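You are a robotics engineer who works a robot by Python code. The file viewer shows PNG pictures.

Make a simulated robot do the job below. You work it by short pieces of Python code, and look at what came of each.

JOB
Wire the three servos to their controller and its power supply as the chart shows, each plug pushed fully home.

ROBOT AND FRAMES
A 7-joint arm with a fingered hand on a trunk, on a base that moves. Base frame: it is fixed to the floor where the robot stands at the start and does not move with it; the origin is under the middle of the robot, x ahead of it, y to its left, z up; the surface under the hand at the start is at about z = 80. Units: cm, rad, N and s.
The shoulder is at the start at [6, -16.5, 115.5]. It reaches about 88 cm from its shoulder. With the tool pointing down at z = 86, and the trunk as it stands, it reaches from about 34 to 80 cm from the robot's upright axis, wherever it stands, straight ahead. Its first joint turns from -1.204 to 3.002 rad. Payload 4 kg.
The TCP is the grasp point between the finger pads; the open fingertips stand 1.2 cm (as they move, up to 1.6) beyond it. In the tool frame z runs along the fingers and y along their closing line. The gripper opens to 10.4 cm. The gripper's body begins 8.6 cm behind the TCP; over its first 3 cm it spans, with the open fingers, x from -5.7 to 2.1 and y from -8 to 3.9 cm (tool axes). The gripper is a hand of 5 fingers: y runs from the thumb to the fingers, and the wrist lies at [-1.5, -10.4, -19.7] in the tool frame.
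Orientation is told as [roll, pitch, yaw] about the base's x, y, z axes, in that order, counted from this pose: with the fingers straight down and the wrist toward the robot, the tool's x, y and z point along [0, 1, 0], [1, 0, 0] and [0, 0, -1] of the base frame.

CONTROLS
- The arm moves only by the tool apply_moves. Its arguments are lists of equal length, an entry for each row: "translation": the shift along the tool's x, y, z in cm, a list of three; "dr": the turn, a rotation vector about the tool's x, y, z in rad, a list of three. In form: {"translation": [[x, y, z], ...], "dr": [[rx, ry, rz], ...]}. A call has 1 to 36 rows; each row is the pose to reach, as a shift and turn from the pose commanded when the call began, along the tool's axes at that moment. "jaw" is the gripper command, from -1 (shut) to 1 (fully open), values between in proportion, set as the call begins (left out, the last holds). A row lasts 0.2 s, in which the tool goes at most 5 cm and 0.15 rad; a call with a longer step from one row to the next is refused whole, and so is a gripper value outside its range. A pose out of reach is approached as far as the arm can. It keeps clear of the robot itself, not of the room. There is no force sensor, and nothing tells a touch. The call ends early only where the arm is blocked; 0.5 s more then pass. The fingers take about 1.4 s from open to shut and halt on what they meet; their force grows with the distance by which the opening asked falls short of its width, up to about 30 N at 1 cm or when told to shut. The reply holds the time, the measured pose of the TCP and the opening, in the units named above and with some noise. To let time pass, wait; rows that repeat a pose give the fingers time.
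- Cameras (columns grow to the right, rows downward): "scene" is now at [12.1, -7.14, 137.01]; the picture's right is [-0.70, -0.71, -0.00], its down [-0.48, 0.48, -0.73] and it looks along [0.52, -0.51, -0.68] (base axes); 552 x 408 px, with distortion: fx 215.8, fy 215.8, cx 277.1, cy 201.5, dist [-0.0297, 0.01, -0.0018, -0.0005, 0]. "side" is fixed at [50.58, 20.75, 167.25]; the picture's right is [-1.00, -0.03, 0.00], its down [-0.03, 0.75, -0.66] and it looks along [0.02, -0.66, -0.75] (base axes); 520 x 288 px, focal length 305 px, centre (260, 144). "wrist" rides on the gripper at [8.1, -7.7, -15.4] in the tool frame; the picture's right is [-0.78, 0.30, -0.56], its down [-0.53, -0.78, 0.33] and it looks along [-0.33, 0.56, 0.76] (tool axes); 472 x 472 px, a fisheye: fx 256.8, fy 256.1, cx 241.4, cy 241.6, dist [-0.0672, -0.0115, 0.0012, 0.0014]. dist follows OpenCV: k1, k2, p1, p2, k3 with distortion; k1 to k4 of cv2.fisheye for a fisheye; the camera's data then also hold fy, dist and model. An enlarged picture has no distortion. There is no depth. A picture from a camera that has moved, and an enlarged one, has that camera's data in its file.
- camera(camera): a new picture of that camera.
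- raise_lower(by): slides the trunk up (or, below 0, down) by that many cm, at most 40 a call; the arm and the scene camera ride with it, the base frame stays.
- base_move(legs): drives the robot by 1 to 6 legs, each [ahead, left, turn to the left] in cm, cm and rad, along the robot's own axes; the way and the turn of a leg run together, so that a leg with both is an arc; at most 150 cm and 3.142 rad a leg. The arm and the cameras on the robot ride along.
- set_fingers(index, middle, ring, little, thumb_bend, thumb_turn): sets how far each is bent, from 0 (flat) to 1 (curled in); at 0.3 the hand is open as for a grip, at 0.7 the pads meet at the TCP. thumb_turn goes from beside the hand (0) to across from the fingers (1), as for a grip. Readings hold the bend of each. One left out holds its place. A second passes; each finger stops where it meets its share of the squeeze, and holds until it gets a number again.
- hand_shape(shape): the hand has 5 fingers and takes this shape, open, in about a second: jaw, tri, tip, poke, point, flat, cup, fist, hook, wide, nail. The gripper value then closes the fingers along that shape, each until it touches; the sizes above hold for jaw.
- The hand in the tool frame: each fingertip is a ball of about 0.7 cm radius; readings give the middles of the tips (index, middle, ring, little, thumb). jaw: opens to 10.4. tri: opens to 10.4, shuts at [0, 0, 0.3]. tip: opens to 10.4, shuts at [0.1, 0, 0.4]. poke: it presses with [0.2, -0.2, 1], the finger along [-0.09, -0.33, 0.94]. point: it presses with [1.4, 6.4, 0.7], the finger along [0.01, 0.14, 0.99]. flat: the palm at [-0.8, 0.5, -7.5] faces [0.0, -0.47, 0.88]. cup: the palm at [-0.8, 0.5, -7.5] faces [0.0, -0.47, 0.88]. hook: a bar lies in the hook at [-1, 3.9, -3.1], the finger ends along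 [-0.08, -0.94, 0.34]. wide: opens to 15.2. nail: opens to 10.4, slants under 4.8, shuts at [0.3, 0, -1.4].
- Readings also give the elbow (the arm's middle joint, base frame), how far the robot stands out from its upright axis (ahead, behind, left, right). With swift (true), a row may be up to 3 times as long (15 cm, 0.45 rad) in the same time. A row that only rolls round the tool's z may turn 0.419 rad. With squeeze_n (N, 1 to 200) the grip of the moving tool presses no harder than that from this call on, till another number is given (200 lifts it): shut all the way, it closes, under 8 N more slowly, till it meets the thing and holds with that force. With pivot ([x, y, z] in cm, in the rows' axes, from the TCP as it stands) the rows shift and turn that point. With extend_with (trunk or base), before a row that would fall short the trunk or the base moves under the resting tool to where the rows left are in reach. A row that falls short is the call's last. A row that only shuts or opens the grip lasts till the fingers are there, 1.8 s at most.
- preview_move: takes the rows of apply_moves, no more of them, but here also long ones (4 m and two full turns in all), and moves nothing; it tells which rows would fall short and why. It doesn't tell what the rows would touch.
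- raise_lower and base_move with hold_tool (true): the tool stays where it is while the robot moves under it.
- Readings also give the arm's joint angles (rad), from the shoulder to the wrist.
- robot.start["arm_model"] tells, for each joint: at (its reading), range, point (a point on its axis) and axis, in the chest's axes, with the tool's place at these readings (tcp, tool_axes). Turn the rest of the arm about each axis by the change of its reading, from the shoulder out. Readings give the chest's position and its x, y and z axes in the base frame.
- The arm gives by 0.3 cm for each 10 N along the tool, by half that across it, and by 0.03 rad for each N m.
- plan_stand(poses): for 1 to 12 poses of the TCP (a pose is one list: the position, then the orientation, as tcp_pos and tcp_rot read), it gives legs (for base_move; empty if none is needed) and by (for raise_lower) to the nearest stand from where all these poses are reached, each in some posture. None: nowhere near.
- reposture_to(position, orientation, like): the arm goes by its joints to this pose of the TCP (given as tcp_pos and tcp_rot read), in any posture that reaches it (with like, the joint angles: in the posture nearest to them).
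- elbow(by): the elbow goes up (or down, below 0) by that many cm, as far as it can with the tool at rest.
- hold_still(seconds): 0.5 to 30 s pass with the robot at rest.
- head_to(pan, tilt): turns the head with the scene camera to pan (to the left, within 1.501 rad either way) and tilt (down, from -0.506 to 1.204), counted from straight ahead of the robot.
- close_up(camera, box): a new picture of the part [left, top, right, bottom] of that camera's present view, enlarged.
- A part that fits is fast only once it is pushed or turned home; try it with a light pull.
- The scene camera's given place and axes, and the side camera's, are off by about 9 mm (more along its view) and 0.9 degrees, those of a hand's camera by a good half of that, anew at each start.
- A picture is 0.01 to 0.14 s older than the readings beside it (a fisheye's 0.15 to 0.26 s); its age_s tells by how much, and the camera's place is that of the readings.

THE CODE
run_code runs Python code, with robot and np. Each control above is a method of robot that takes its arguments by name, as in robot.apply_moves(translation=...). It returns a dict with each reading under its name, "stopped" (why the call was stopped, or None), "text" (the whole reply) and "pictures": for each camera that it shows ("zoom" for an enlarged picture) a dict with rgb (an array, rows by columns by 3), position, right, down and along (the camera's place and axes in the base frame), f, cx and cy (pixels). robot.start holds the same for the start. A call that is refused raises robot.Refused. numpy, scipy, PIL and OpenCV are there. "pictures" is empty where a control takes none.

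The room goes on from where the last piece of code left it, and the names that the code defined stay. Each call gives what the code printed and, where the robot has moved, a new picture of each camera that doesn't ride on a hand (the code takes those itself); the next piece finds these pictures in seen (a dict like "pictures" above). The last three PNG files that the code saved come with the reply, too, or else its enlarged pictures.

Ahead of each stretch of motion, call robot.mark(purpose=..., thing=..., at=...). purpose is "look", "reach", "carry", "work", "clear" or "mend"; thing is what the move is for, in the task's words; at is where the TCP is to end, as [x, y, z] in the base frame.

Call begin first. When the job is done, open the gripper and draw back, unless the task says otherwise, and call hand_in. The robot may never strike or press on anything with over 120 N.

Request:
begin()

```text
The code runs in /workdir/runs/start0.
t: 0.0
tcp_pos: [48.23, -16.38, 107.01]
tcp_rot: [0.002, 0.003, 0.001]
gripper_width: 10.37
shape: jaw
bend: [0.3, 0.3, 0.3, 0.3, 0.3, 0.97]
fingertips: [[0.55, 5.83, 0.24], [-1.15, 5.92, 0.4], [-2.82, 5.95, 0.01], [-4.21, 5.72, -1.91], [-0.01, -5.91, 0.18]]
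joint angles: [1.466, 1.014, -1.042, 2.197, 1.189, -1.677, 1.059]
elbow: [25.64, -44.4, 114.52]
trunk travel left (down, up): [-65.0, 26.0]
robot x, y, heading: [-0.22, 0.03, -0.003]
stands out: [55.9, 24.0, 24.0, 52.2]
chest position: [0.35, -0.22, 115.5]
chest axes: [[1.0, 0.0, -0.0021], [0.0, 1.0, 0.003], [0.0021, -0.003, 1.0]]
head pan, tilt: [-0.778, 0.747]
at 0 s; pictures: scene, side
```

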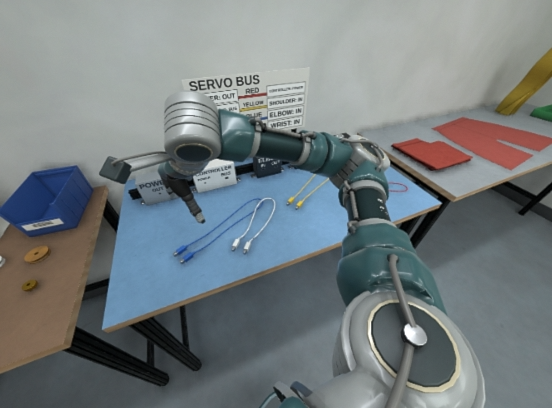

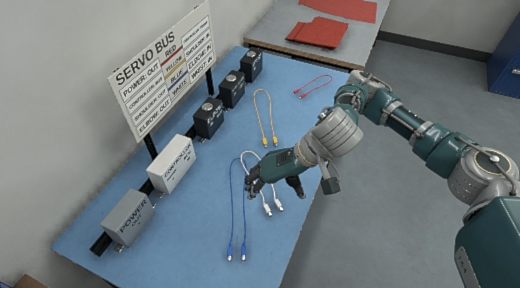

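```python
import numpy as np, cv2
from PIL import Image
print(robot.start.keys())
print(robot.start['arm_model'])
def save(p,name,scale=1):
    im=Image.fromarray(p['rgb'] if isinstance(p,dict) else p)
    if scale!=1: im=im.resize((int(im.width*scale),int(im.height*scale)),Image.LANCZOS)
    im.save(name)
r=robot.close_up(camera='side',box=[100,0,230,150]); z=r['pictures']['zoom']; save(z,'a.png'); print({k:v for k,v in z.items() if k!='rgb'},z['rgb'].shape)
r=robot.close_up(camera='side',box=[85,120,215,260]); z=r['pictures']['zoom']; save(z,'b.png')
r=robot.close_up(camera='side',box=[180,40,290,150]); z=r['pictures']['zoom']; save(z,'c.png')
```

```text
dict_keys(['stopped', 'text', 't', 'tcp_pos', 'tcp_rot', 'gripper_width', 'shape', 'bend', 'fingertips', 'joint angles', 'elbow', 'trunk travel left (down, up)', 'robot x, y, heading', 'stands out', 'chest position', 'chest axes', 'head pan, tilt', 'pictures', 'arm_model'])
{'at': [1.46555, 1.01369, -1.04196, 2.19754, 1.18874, -1.67709, 1.05976], 'range': [[-1.15192, 2.96706], [-0.40143, 2.56563], [-2.56563, 2.56563], [0.03491, 2.51327], [-2.86234, 2.86234], [-2.00713, 2.00713], [-3.00197, 3.00197]], 'point': [[5.75, -9.16, 0.03], [5.75, -16.16, 0.05], [11.12, -24.82, -0.48], [25.19, -44.11, -0.86], [30.28, -36.05, 3.39], [37.33, -17.15, 11.54], [40.66, -17.17, 7.16]], 'axis': [[0.0, -1.0, 0.003], [-0.1029, -0.003, -0.9947], [0.5259, -0.8489, -0.0519], [-0.3371, -0.2641, 0.9037], [0.3241, 0.8687, 0.3747], [0.6945, -0.4874, 0.5292], [0.6044, -0.0038, -0.7967]], 'slides': [False, False, False, False, False, False, False], 'tcp': [47.84, -15.74, -8.15], 'tool_axes': [[0.0008, 1.0, -0.0042], [1.0, -0.0008, 0.0032], [0.0032, -0.0042, -1.0]]}
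{'position': array([ 50.58,  20.75, 167.25]), 'right': array([-0.9994, -0.0337,  0.    ]), 'down': array([-0.0253,  0.7487, -0.6624]), 'along': array([ 0.0223, -0.662 , -0.7492]), 'f': 585.7, 'cx': 442.4, 'cy': 276.5, 'age_s': 0.033} (288, 520, 3)
at 0 s; pictures: a.png, b.png, c.png
```

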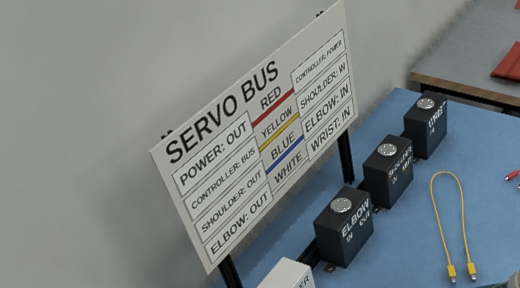

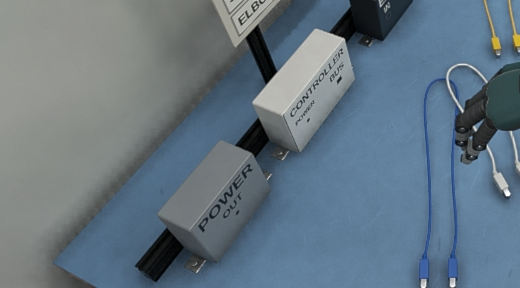

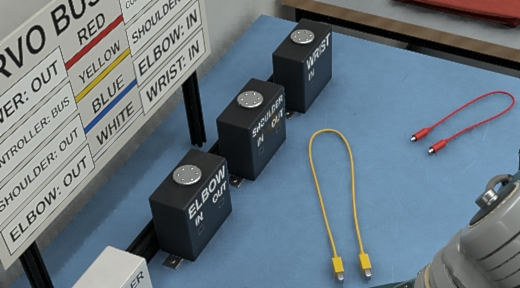

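```python
def zoom(cam,box,name=None,scale=2):
    z=robot.close_up(camera=cam,box=box)['pictures']['zoom']
    if name: save(z,name,scale)
    return z
z1=zoom('side',[205,225,275,270],'a.png')
z2=zoom('scene',[165,195,285,275],'b.png')
z3=zoom('scene',[120,145,290,215],'c.png')
```

```text
at 0 s; pictures: a.png, b.png, c.png
```

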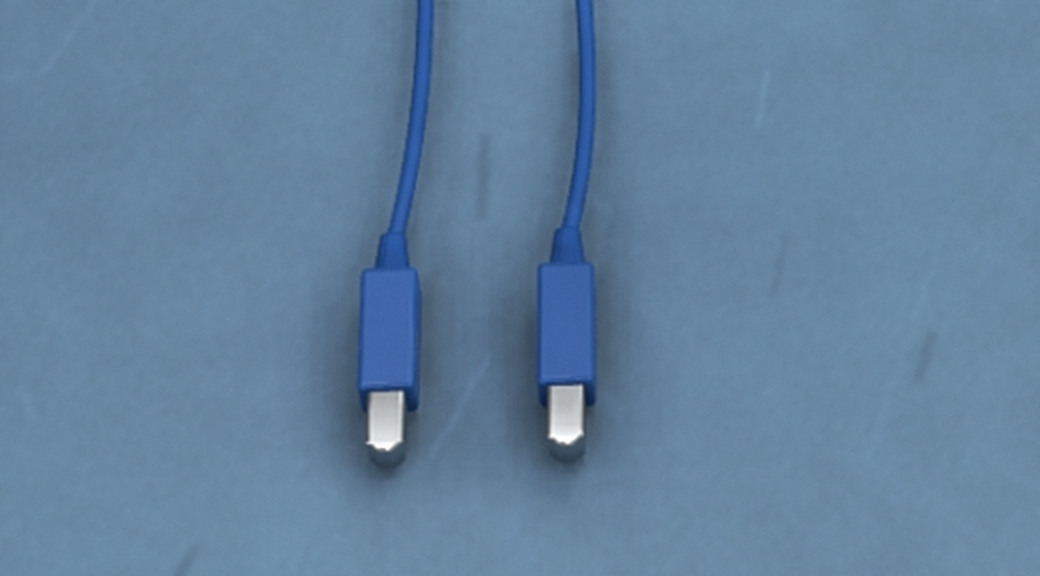

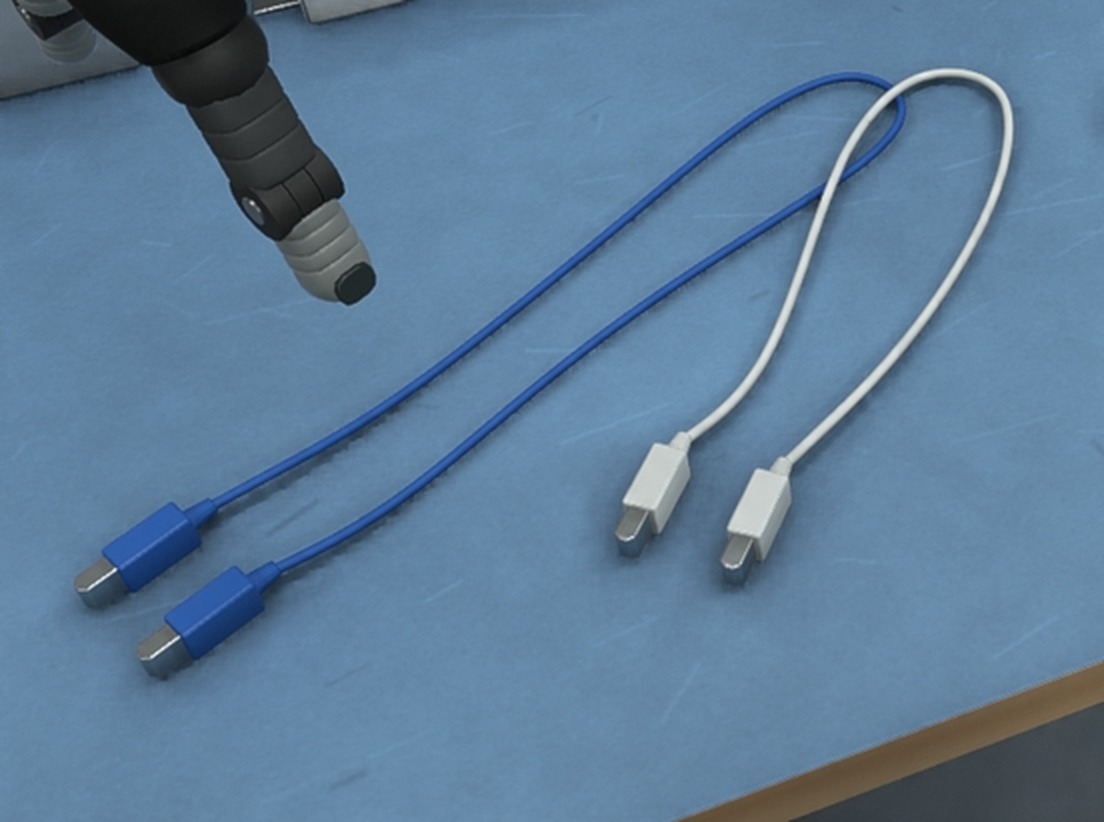

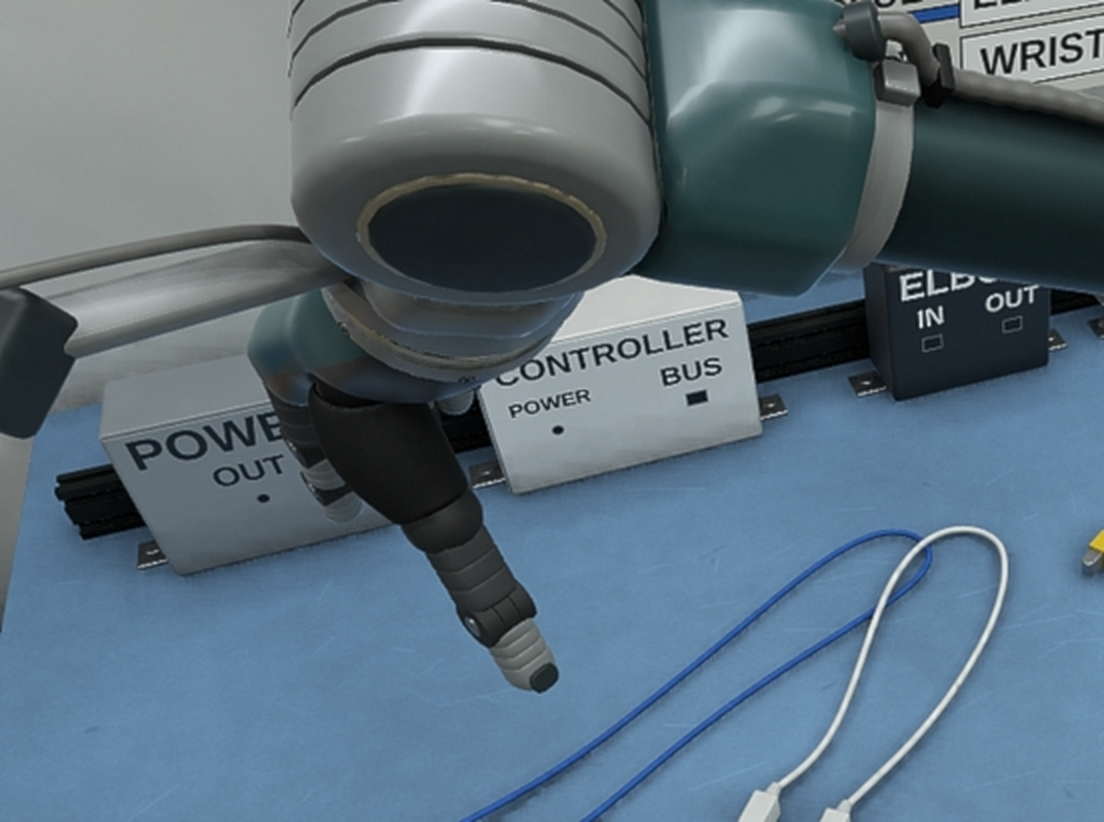

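```python
z1=zoom('scene',[168,240,208,270],'a.png')
z2=zoom('scene',[225,232,265,262],'b.png')
z3=zoom('scene',[190,155,290,190],'c.png')
print(z1['f'],z3['f'])
```

```text
2896.4 1187.0
at 0 s; pictures: a.png, b.png, c.png
```

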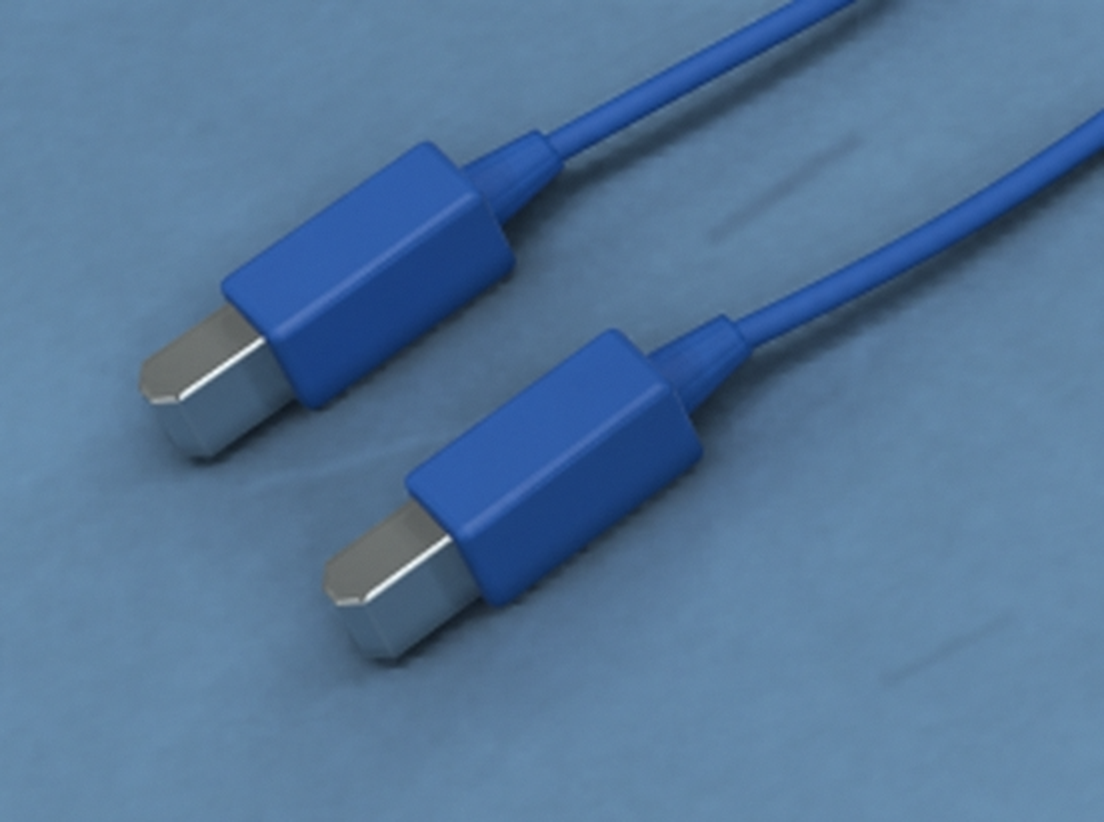

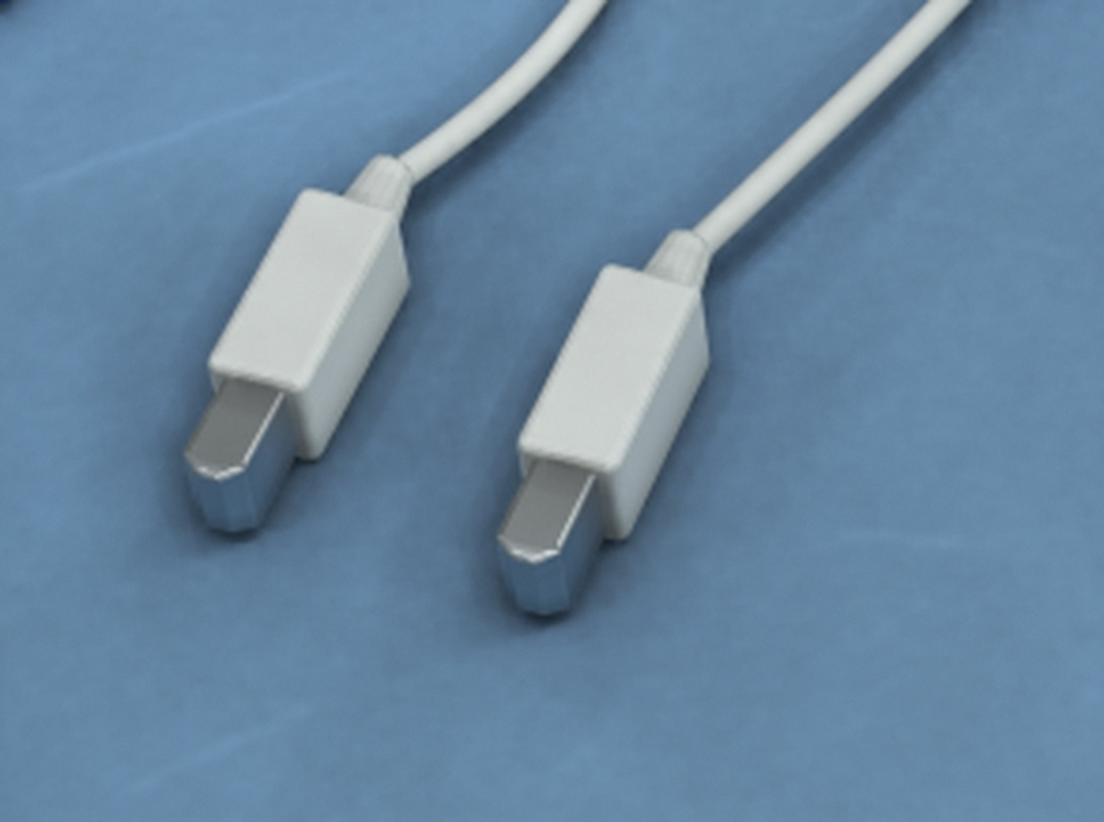

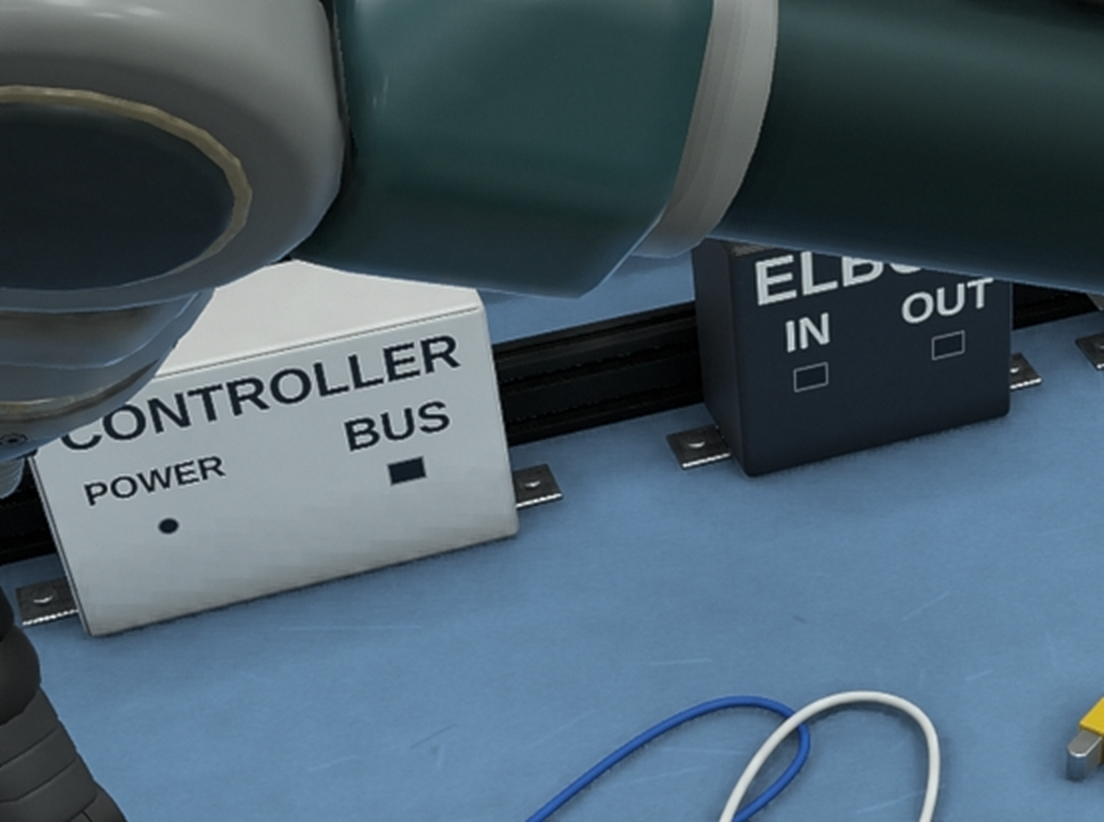

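```python
w=robot.camera(camera='wrist')['pictures']['wrist']; save(w,'a.png',2)
print({k:v for k,v in w.items() if k!='rgb'})
z2=zoom('side',[285,70,340,105],'b.png')
z3=zoom('side',[245,125,295,155],'c.png')
```

```text
{'position': array([ 40.53,  -8.31, 122.53]), 'right': array([ 0.297 , -0.7767,  0.5554]), 'down': array([-0.778 , -0.534 , -0.3308]), 'along': array([ 0.5536, -0.3339, -0.7629]), 'f': 256.8, 'cx': 241.4, 'cy': 241.6, 'fy': 256.1, 'dist': array([-0.0672, -0.0115,  0.0012,  0.0014]), 'model': 'fisheye', 'age_s': 0.236}
at 0 s; pictures: a.png, b.png, c.png
```

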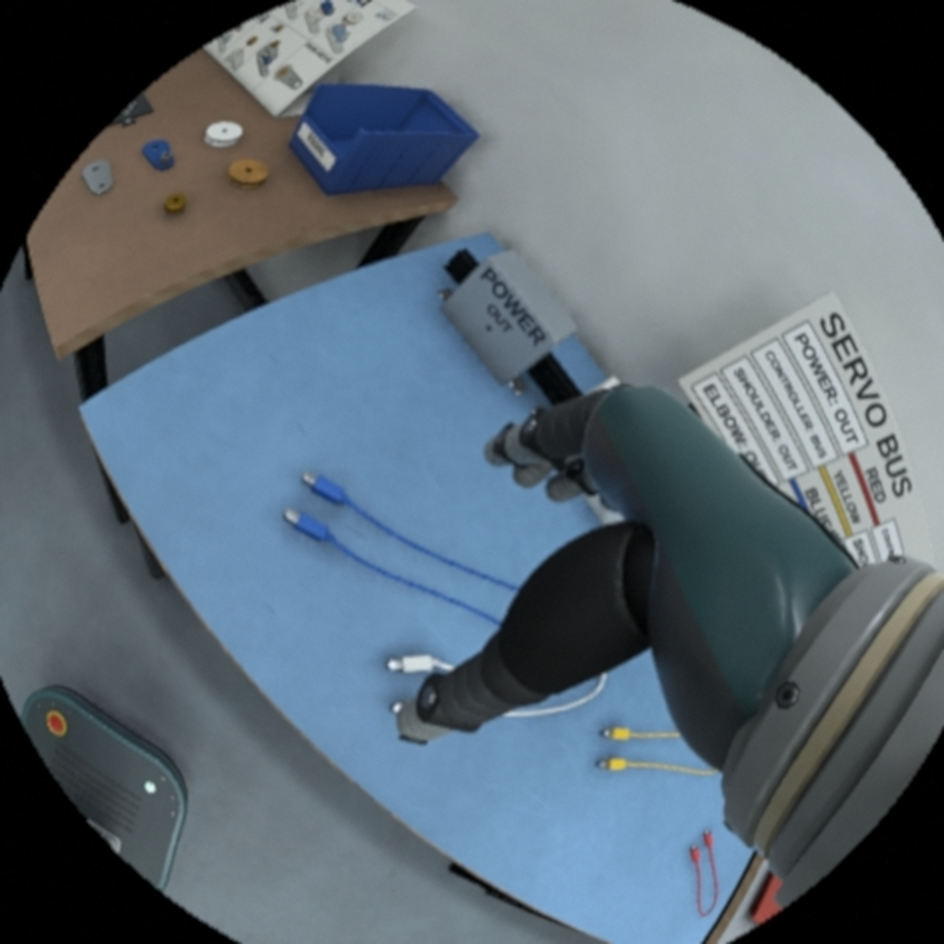

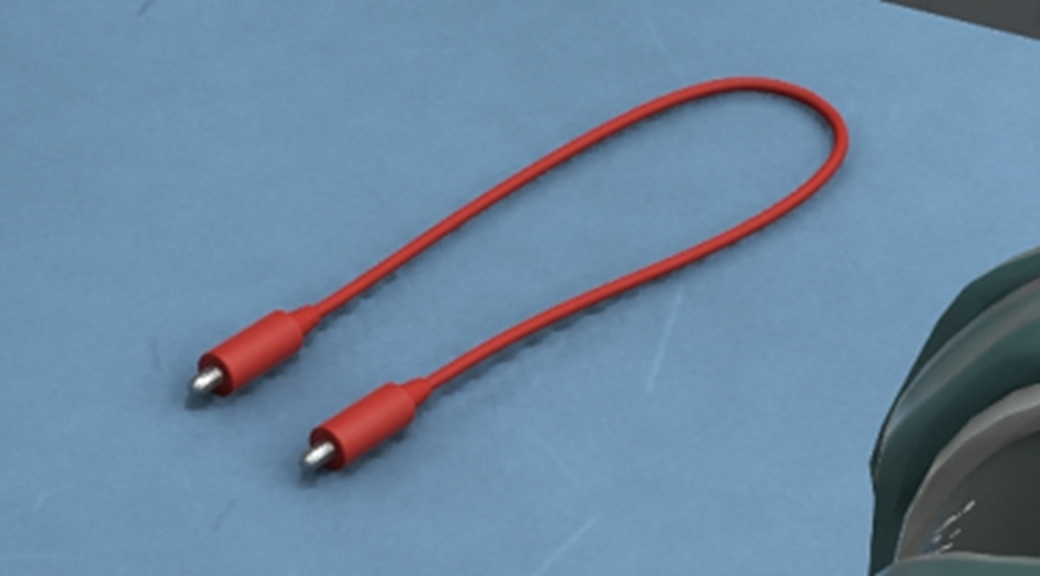

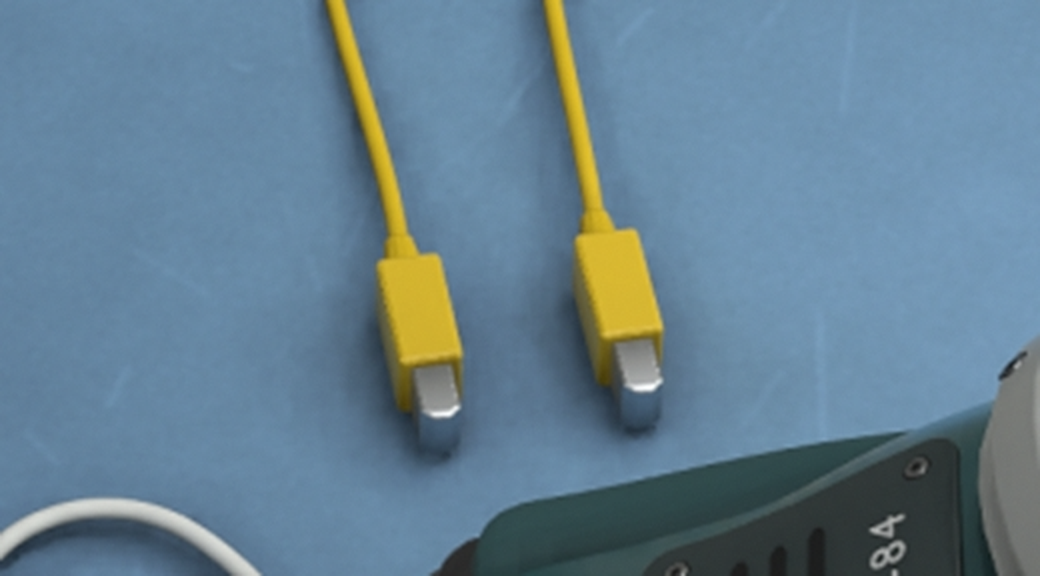

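```python
from scipy.spatial.transform import Rotation as Rot
from scipy.optimize import least_squares
def camR(p): return np.stack([p['right'],p['down'],p['along']],1)
def ray(p,u,v):
    f=p['f']; fy=p.get('fy',f)
    if 'dist' in p and p.get('dist') is not None:
        K=np.array([[f,0,p['cx']],[0,fy,p['cy']],[0,0,1.]])
        pt=np.array([[[u,v]]],float)
        if p.get('model')=='fisheye': x,y=cv2.fisheye.undistortPoints(pt,K,np.array(p['dist'],float)).ravel()
        else: x,y=cv2.undistortPoints(pt,K,np.array(p['dist'],float)).ravel()
    else: x,y=(u-p['cx'])/f,(v-p['cy'])/fy
    d=camR(p)@np.array([x,y,1.]); return np.array(p['position'],float),d/np.linalg.norm(d)
def proj(p,X):
    X=np.atleast_2d(np.array(X,float)); Xc=(X-p['position'])@np.linalg.inv(camR(p)).T
    f=p['f']; fy=p.get('fy',f)
    if 'dist' in p and p.get('dist') is not None:
        K=np.array([[f,0,p['cx']],[0,fy,p['cy']],[0,0,1.]])
        if p.get('model')=='fisheye': uv=cv2.fisheye.projectPoints(Xc[None],np.zeros(3),np.zeros(3),K,np.array(p['dist'],float))[0].reshape(-1,2)
        else: uv=cv2.projectPoints(Xc,np.zeros(3),np.zeros(3),K,np.array(p['dist'],float))[0].reshape(-1,2)
    else: uv=np.stack([Xc[:,0]/Xc[:,2]*f+p['cx'],Xc[:,1]/Xc[:,2]*fy+p['cy']],1)
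    return uv
def onz(p,u,v,z):
    o,d=ray(p,u,v); return o+d*(z-o[2])/d[2]
def tri(*rays):
    A=np.zeros((3,3));b=np.zeros(3)
    for o,d in rays:
        M=np.eye(3)-np.outer(d,d);A+=M;b+=M@o
    X=np.linalg.solve(A,b)
    return X,[float(np.linalg.norm((np.eye(3)-np.outer(d,d))@(X-o))) for o,d in rays]
np.set_printoptions(precision=3,suppress=True,linewidth=160)
S=robot.start['pictures']
for k in S: print(k,{a:b for a,b in S[k].items() if a!='rgb'})
sp=zoom('side',[90,180,170,260],'a.png')
sc=zoom('side',[135,128,205,198],'b.png')
se=zoom('side',[180,85,250,145],'c.png')
for z in (sp,sc,se): print(z['f'],z['cx'],z['cy'])
```

```text
scene {'position': array([ 12.1 ,  -7.14, 137.01]), 'right': array([-0.703, -0.711, -0.001]), 'down': array([-0.485,  0.479, -0.732]), 'along': array([ 0.521, -0.514, -0.682]), 'f': 215.8, 'cx': 277.1, 'cy': 201.5, 'fy': 215.8, 'dist': array([-0.03 ,  0.01 , -0.002, -0.001,  0.   ]), 'model': 'radial', 'age_s': 0.039}
wrist {'position': array([ 40.53,  -8.31, 122.53]), 'right': array([ 0.297, -0.777,  0.555]), 'down': array([-0.778, -0.534, -0.331]), 'along': array([ 0.554, -0.334, -0.763]), 'f': 256.8, 'cx': 241.4, 'cy': 241.6, 'fy': 256.1, 'dist': array([-0.067, -0.011,  0.001,  0.001]), 'model': 'fisheye', 'age_s': 0.236}
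side {'position': array([ 50.58,  20.75, 167.25]), 'right': array([-0.999, -0.034,  0.   ]), 'down': array([-0.025,  0.749, -0.662]), 'along': array([ 0.022, -0.662, -0.749]), 'f': 305.0, 'cx': 260.0, 'cy': 144.0, 'age_s': 0.033}
1098.1 728.0 -129.6
1255.0 630.3 65.8
1464.2 476.0 283.2
at 0 s; pictures: a.png, b.png, c.png
```

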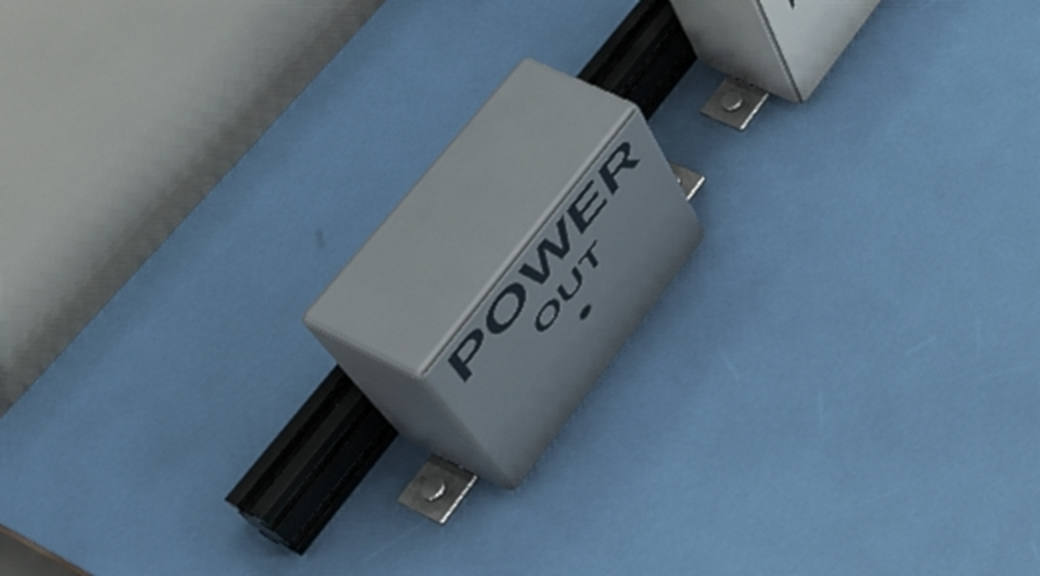

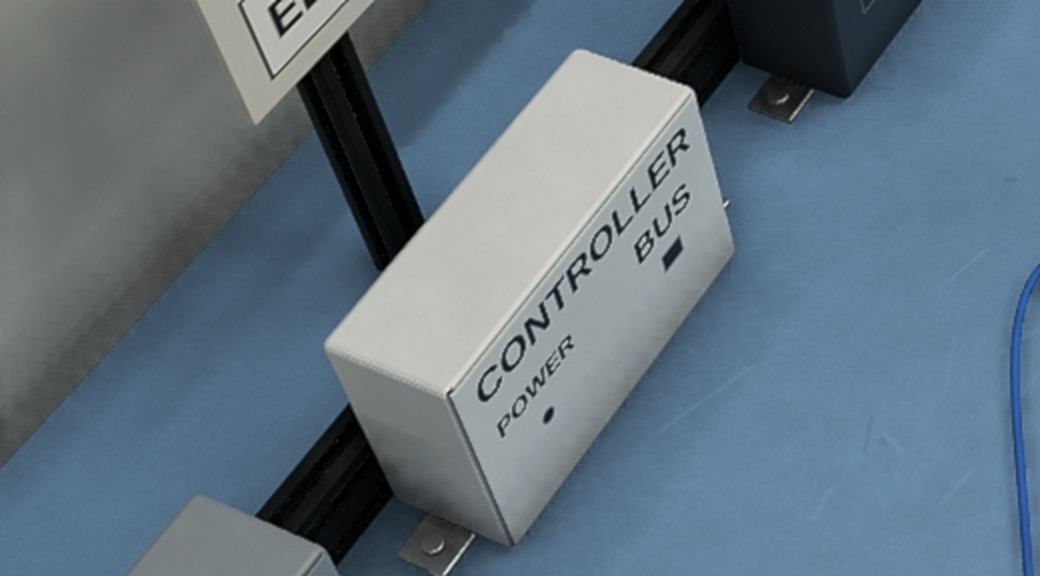

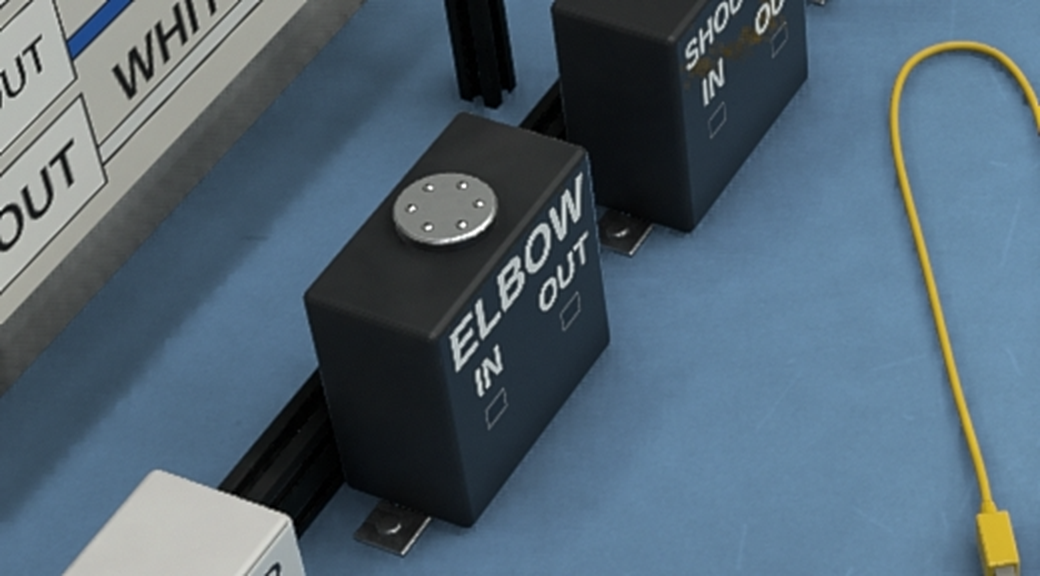

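```python
cp=zoom('scene',[125,170,195,215],'a.png')
cc=zoom('scene',[185,155,245,200],'b.png')
ce=zoom('scene',[240,148,300,190],'c.png')
for z in (cp,cc,ce): print({a:b for a,b in z.items() if a!='rgb'})
```

```text
{'position': array([ 12.1 ,  -7.14, 137.01]), 'right': array([-0.703, -0.711, -0.001]), 'down': array([-0.485,  0.479, -0.732]), 'along': array([ 0.521, -0.514, -0.682]), 'f': 1664.1, 'cx': 1187.1, 'cy': 274.0, 'age_s': 0.039}
{'position': array([ 12.1 ,  -7.14, 137.01]), 'right': array([-0.703, -0.711, -0.001]), 'down': array([-0.485,  0.479, -0.732]), 'along': array([ 0.521, -0.514, -0.682]), 'f': 1959.4, 'cx': 841.9, 'cy': 423.6, 'age_s': 0.039}
{'position': array([ 12.1 ,  -7.14, 137.01]), 'right': array([-0.703, -0.711, -0.001]), 'down': array([-0.485,  0.479, -0.732]), 'along': array([ 0.521, -0.514, -0.682]), 'f': 1984.0, 'cx': 341.2, 'cy': 504.0, 'age_s': 0.039}
at 0 s; pictures: a.png, b.png, c.png
```

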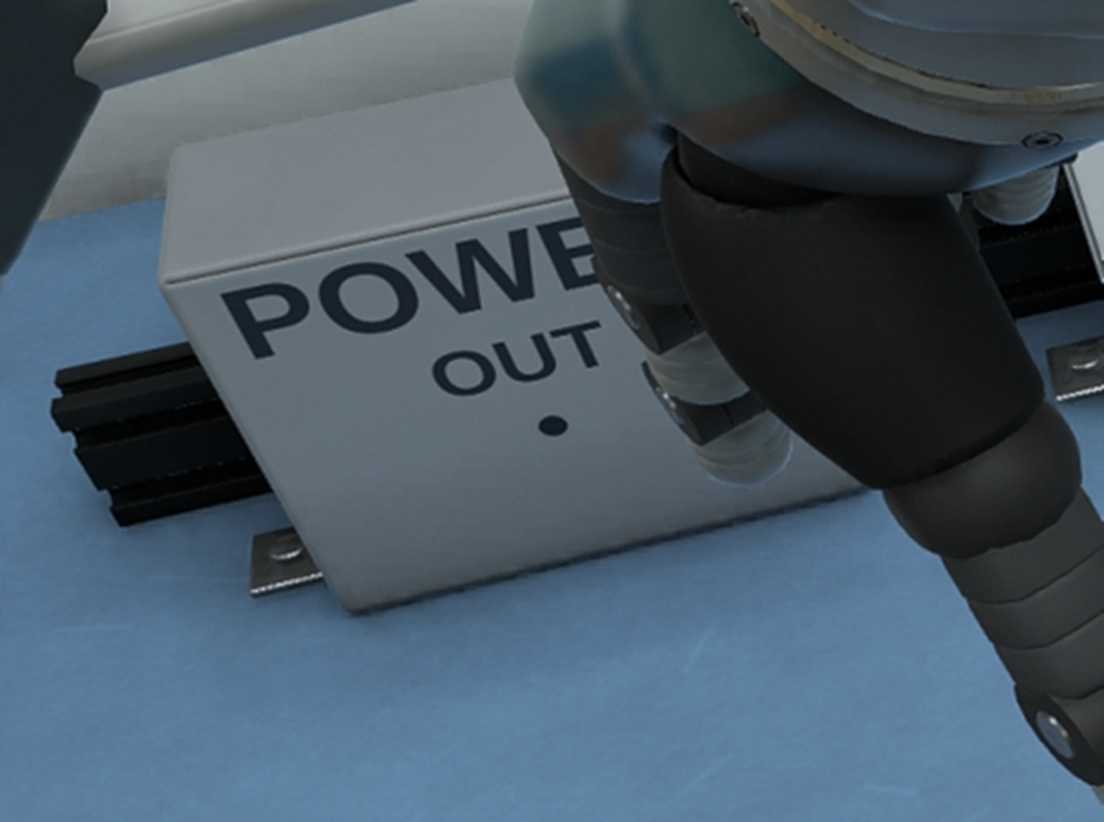

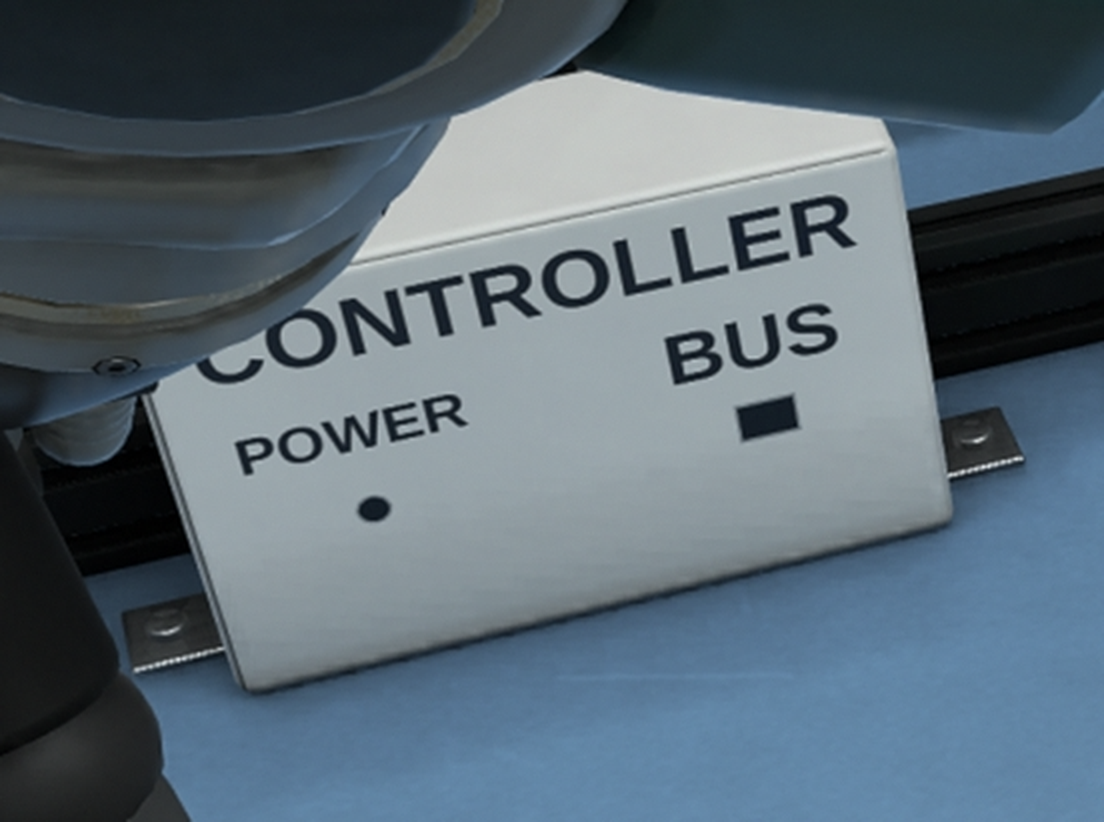

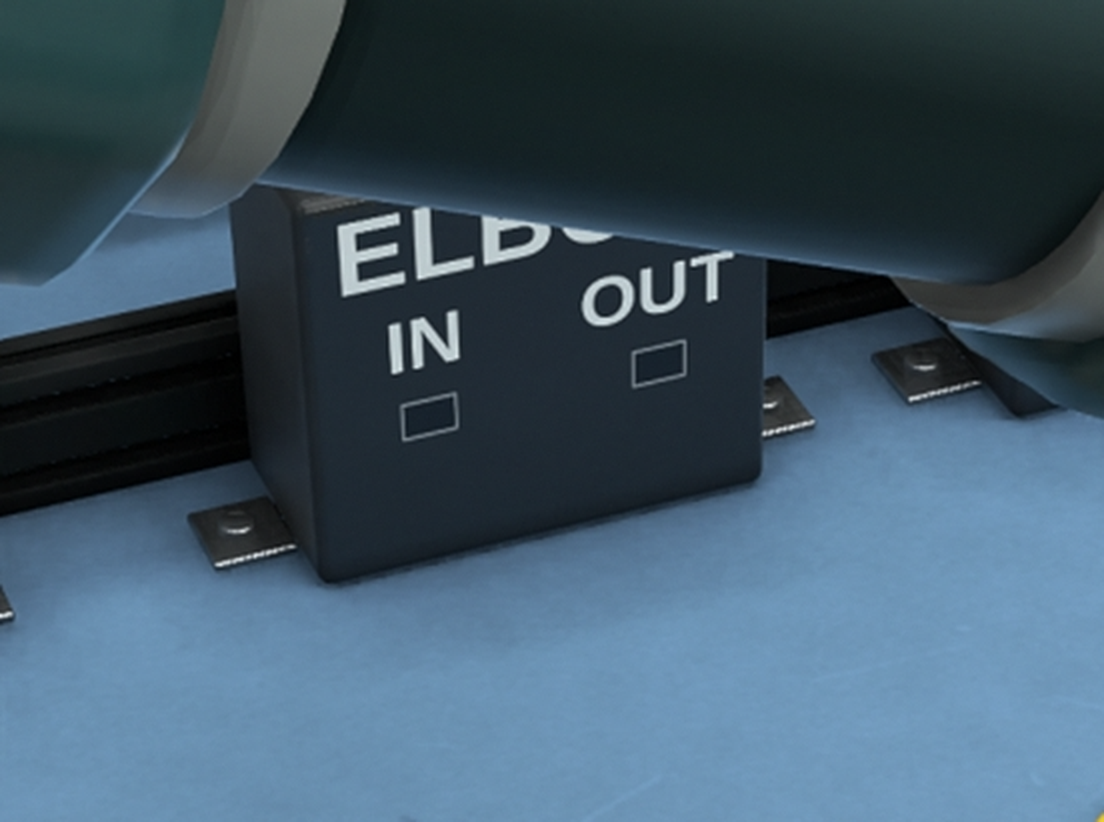

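```python
def D(U,V,s=2): return ((U+.5)/s-.5,(V+.5)/s-.5)
def R2(p,U,V,s=2): return ray(p,*D(U,V,s))
pairs={
'pow_out':((cp,552.5,425.5),(sp,585.5,312)),
'pow_bolt':((cp,286,548),(sp,433,489)),
'pow_tabL':((cp,252,596),(sp,441,523)),
'con_pow':((cc,373.5,508.5),(sc,548.5,414.5)),
'con_bus':((cc,768,417),(sc,672.5,254)),
'con_bolt':((cc,166,622),(sc,433,543)),
'el_in':((ce,429.5,416.5),(se,496.5,409)),
'el_out':((ce,659,363),(se,570.5,311)),
'el_bolt':((ce,236,520),(se,392,525)),
'el_tab':((ce,217,568),(se,403,555)),
'sh_bolt':((ce,924,359),(se,624,230)),
'sh_tab':((ce,910,402),(se,632,255)),
}
P0={}
for k,(a,b) in pairs.items():
    X,e=tri(R2(*a),R2(*b)); P0[k]=X; print(k,X,np.round(e,2))
pb=zoom('scene',[168,240,208,270],'a.png'); pbs=zoom('side',[218,243,254,267],'b.png')
pw=zoom('scene',[225,232,265,262]); pws=zoom('side',[256,195,292,221],'c.png')
```

```text
pow_out [ 87.36  -19.335  84.202] [0.78 0.78]
pow_bolt [ 93.017 -13.431  80.193] [0.76 0.76]
pow_tabL [ 92.42  -12.217  79.755] [0.77 0.77]
con_pow [ 80.652 -35.117  84.571] [0.97 0.97]
con_bus [ 77.232 -43.177  84.721] [1.04 1.04]
con_bolt [ 85.334 -31.543  80.624] [0.93 0.93]
el_in [ 70.98  -57.827  85.056] [1.24 1.24]
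el_out [ 68.753 -63.18   85.165] [1.33 1.33]
el_bolt [ 75.125 -55.039  81.336] [1.19 1.19]
el_tab [ 74.585 -53.948  80.783] [1.2 1.2]
sh_bolt [ 67.832 -71.662  81.81 ] [1.4 1.4]
sh_tab [ 67.435 -70.767  81.163] [1.43 1.43]
at 0 s; pictures: a.png, b.png, c.png
```

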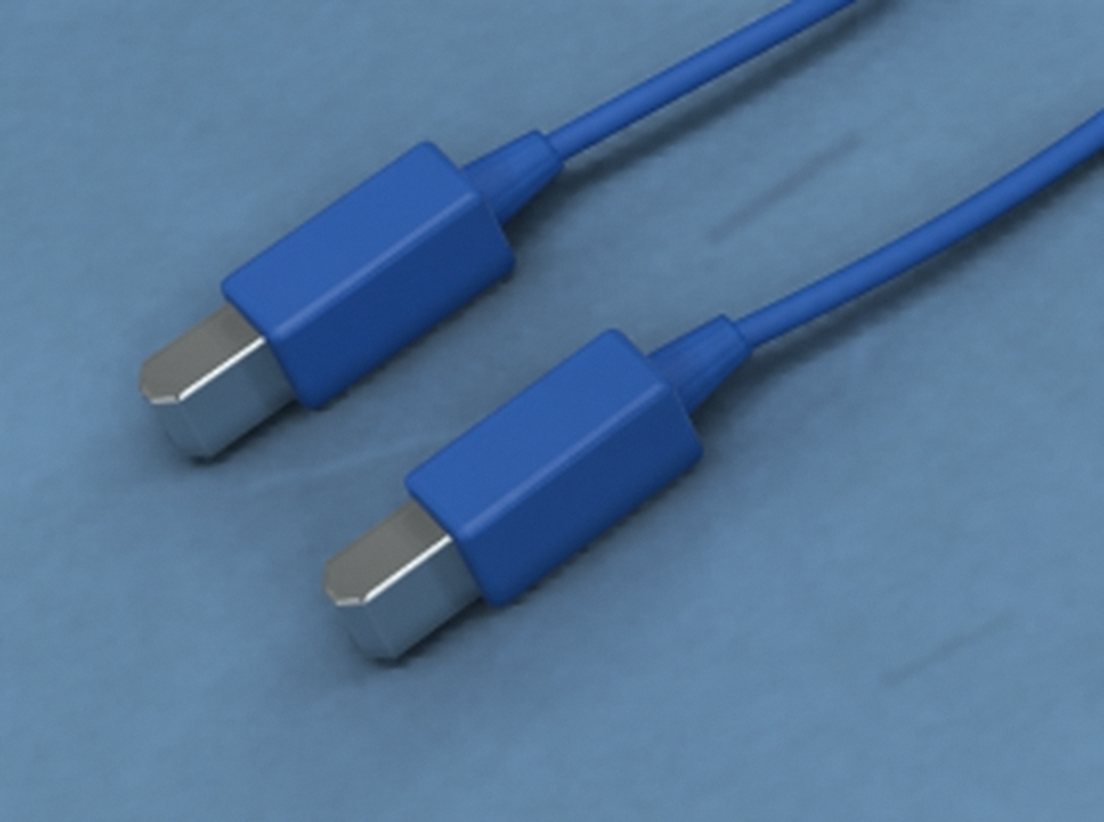

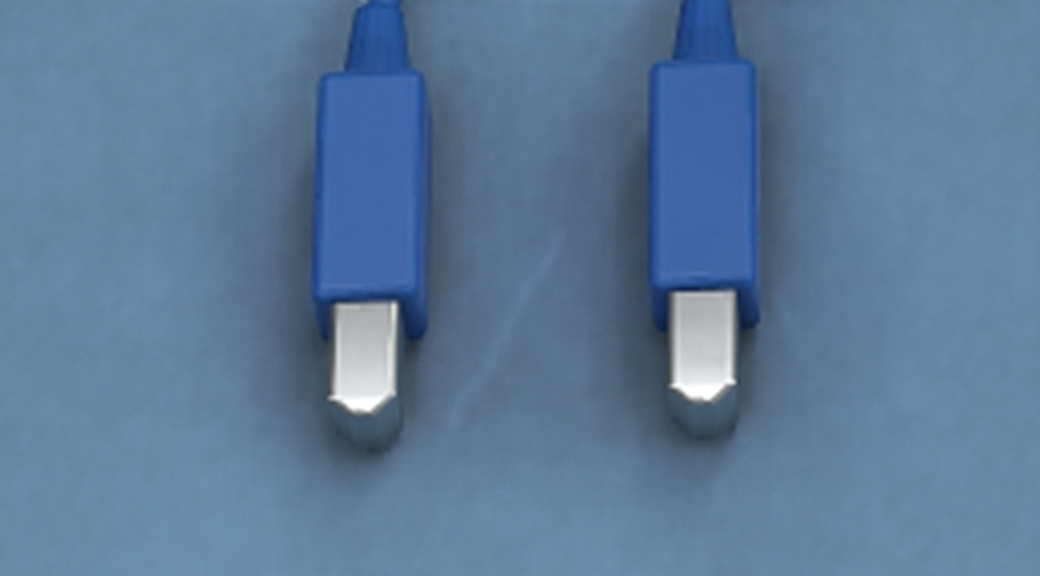

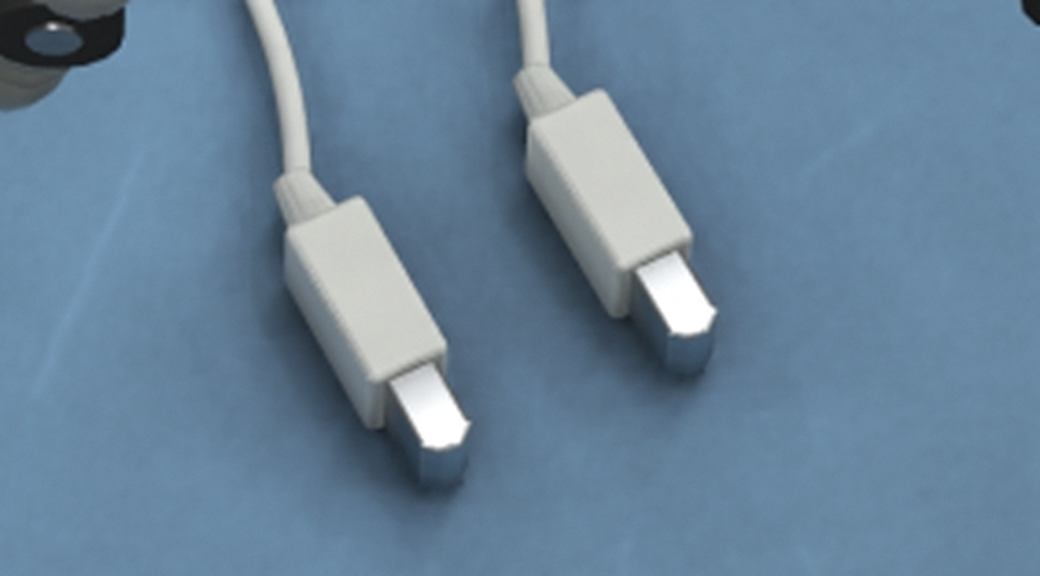

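```python
def PZ(p,U,V,z,s=2): return onz(p,*D(U,V,s),z)
# blue plug 2 in scene: bottom corners near side, top corners
b1=PZ(pb,497,606,80); b2=PZ(pb,703,456,80); print('bottom edge',b1,b2,np.linalg.norm(b1-b2))
for h in (1.0,1.2,1.4,1.6,1.8):
    t1=PZ(pb,460,533,80+h); t2=PZ(pb,668,381,80+h); t3=PZ(pb,403,480,80+h); print(h,t1-b1,t2-b2,np.linalg.norm(t3-t1))
# side view
for h in (1.5,):
    c=[PZ(pbs,*uv,80+h) for uv in [(651,60),(754,60),(757,285),(652,285)]]
    print(c,np.linalg.norm(c[0]-c[1]),np.linalg.norm(c[1]-c[2]))
    m=[PZ(pbs,*uv,80+h-.2) for uv in [(669,291),(737,291),(737,385),(669,385),(703,403)]]
    print(m,np.linalg.norm(m[0]-m[1]),np.linalg.norm(m[1]-m[2]),np.linalg.norm((m[0]+m[1])/2-m[4]))
# port dims using plane
u=P0['el_out']-P0['pow_out'];u[2]=0;u/=np.linalg.norm(u); n=np.array([u[1],-u[0],0]); print(u,n)
def onplane(p,U,V,X0,n,s=2):
    o,d=R2(p,U,V,s); return o+d*((X0-o)@n)/(d@n)
for name,p,cs in [('el_in',ce,[(401,404),(457,393),(458,429),(403,441)]),('con_bus',cc,[(735,406),(796,393),(801,428),(741,442)])]:
    q=np.array([onplane(p,*c,P0[name],n) for c in cs]); q-=q.mean(0); print(name,np.stack([q@u,q[:,2]],1))
for name,p,cs in [('con_pow',cc,[(357,510),(391,507),(374,495),(374,522)])]:
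    q=np.array([onplane(p,*c,P0[name],n) for c in cs]); q-=q.mean(0); print(name,np.stack([q@u,q[:,2]],1))
z1=zoom('scene',[257,160,285,180],'a.png'); z2=zoom('scene',[215,168,239,186],'b.png'); z3=zoom('side',[214,86,244,104],'c.png')
```

```text
bottom edge [ 55.833 -11.933  80.   ] [ 55.969 -14.508  80.   ] 2.578158473741431
1.0 [ 0.358 -0.061  1.   ] [ 0.389 -0.075  1.   ] 1.0739982191611965
1.2 [ 0.2   -0.043  1.2  ] [ 0.231 -0.048  1.2  ] 1.0701631960611768
1.4 [ 0.043 -0.026  1.4  ] [ 0.073 -0.022  1.4  ] 1.0663281729611498
1.6 [-0.115 -0.009  1.6  ] [-0.085  0.005  1.6  ] 1.062493149861123
1.8 [-0.272  0.009  1.8  ] [-0.243  0.032  1.8  ] 1.0586581267611102
[array([ 57.187, -15.588,  81.5  ]), array([ 55.943, -15.63 ,  81.5  ]), array([ 55.73, -12.89,  81.5 ]), array([ 56.972, -12.848,  81.5  ])] 1.2442863469056744 2.748506555732202
[array([ 56.78 , -12.861,  81.3  ]), array([ 55.974, -12.888,  81.3  ]), array([ 55.9  , -11.775,  81.3  ]), array([ 56.699, -11.748,  81.3  ]), array([ 56.285, -11.55 ,  81.3  ])] 0.8060111087851304 1.1159653012126802 1.3276355685792742
[-0.391 -0.921  0.   ] [-0.921  0.391  0.   ]
el_in [[-0.682  0.531]
 [ 0.693  0.491]
 [ 0.676 -0.516]
 [-0.686 -0.505]]
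con_bus [[-0.674  0.501]
 [ 0.707  0.485]
 [ 0.67  -0.486]
 [-0.704 -0.499]]
con_pow [[-0.353  0.061]
 [ 0.354 -0.06 ]
 [ 0.079  0.353]
 [-0.08  -0.353]]
at 0 s; pictures: a.png, b.png, c.png
```

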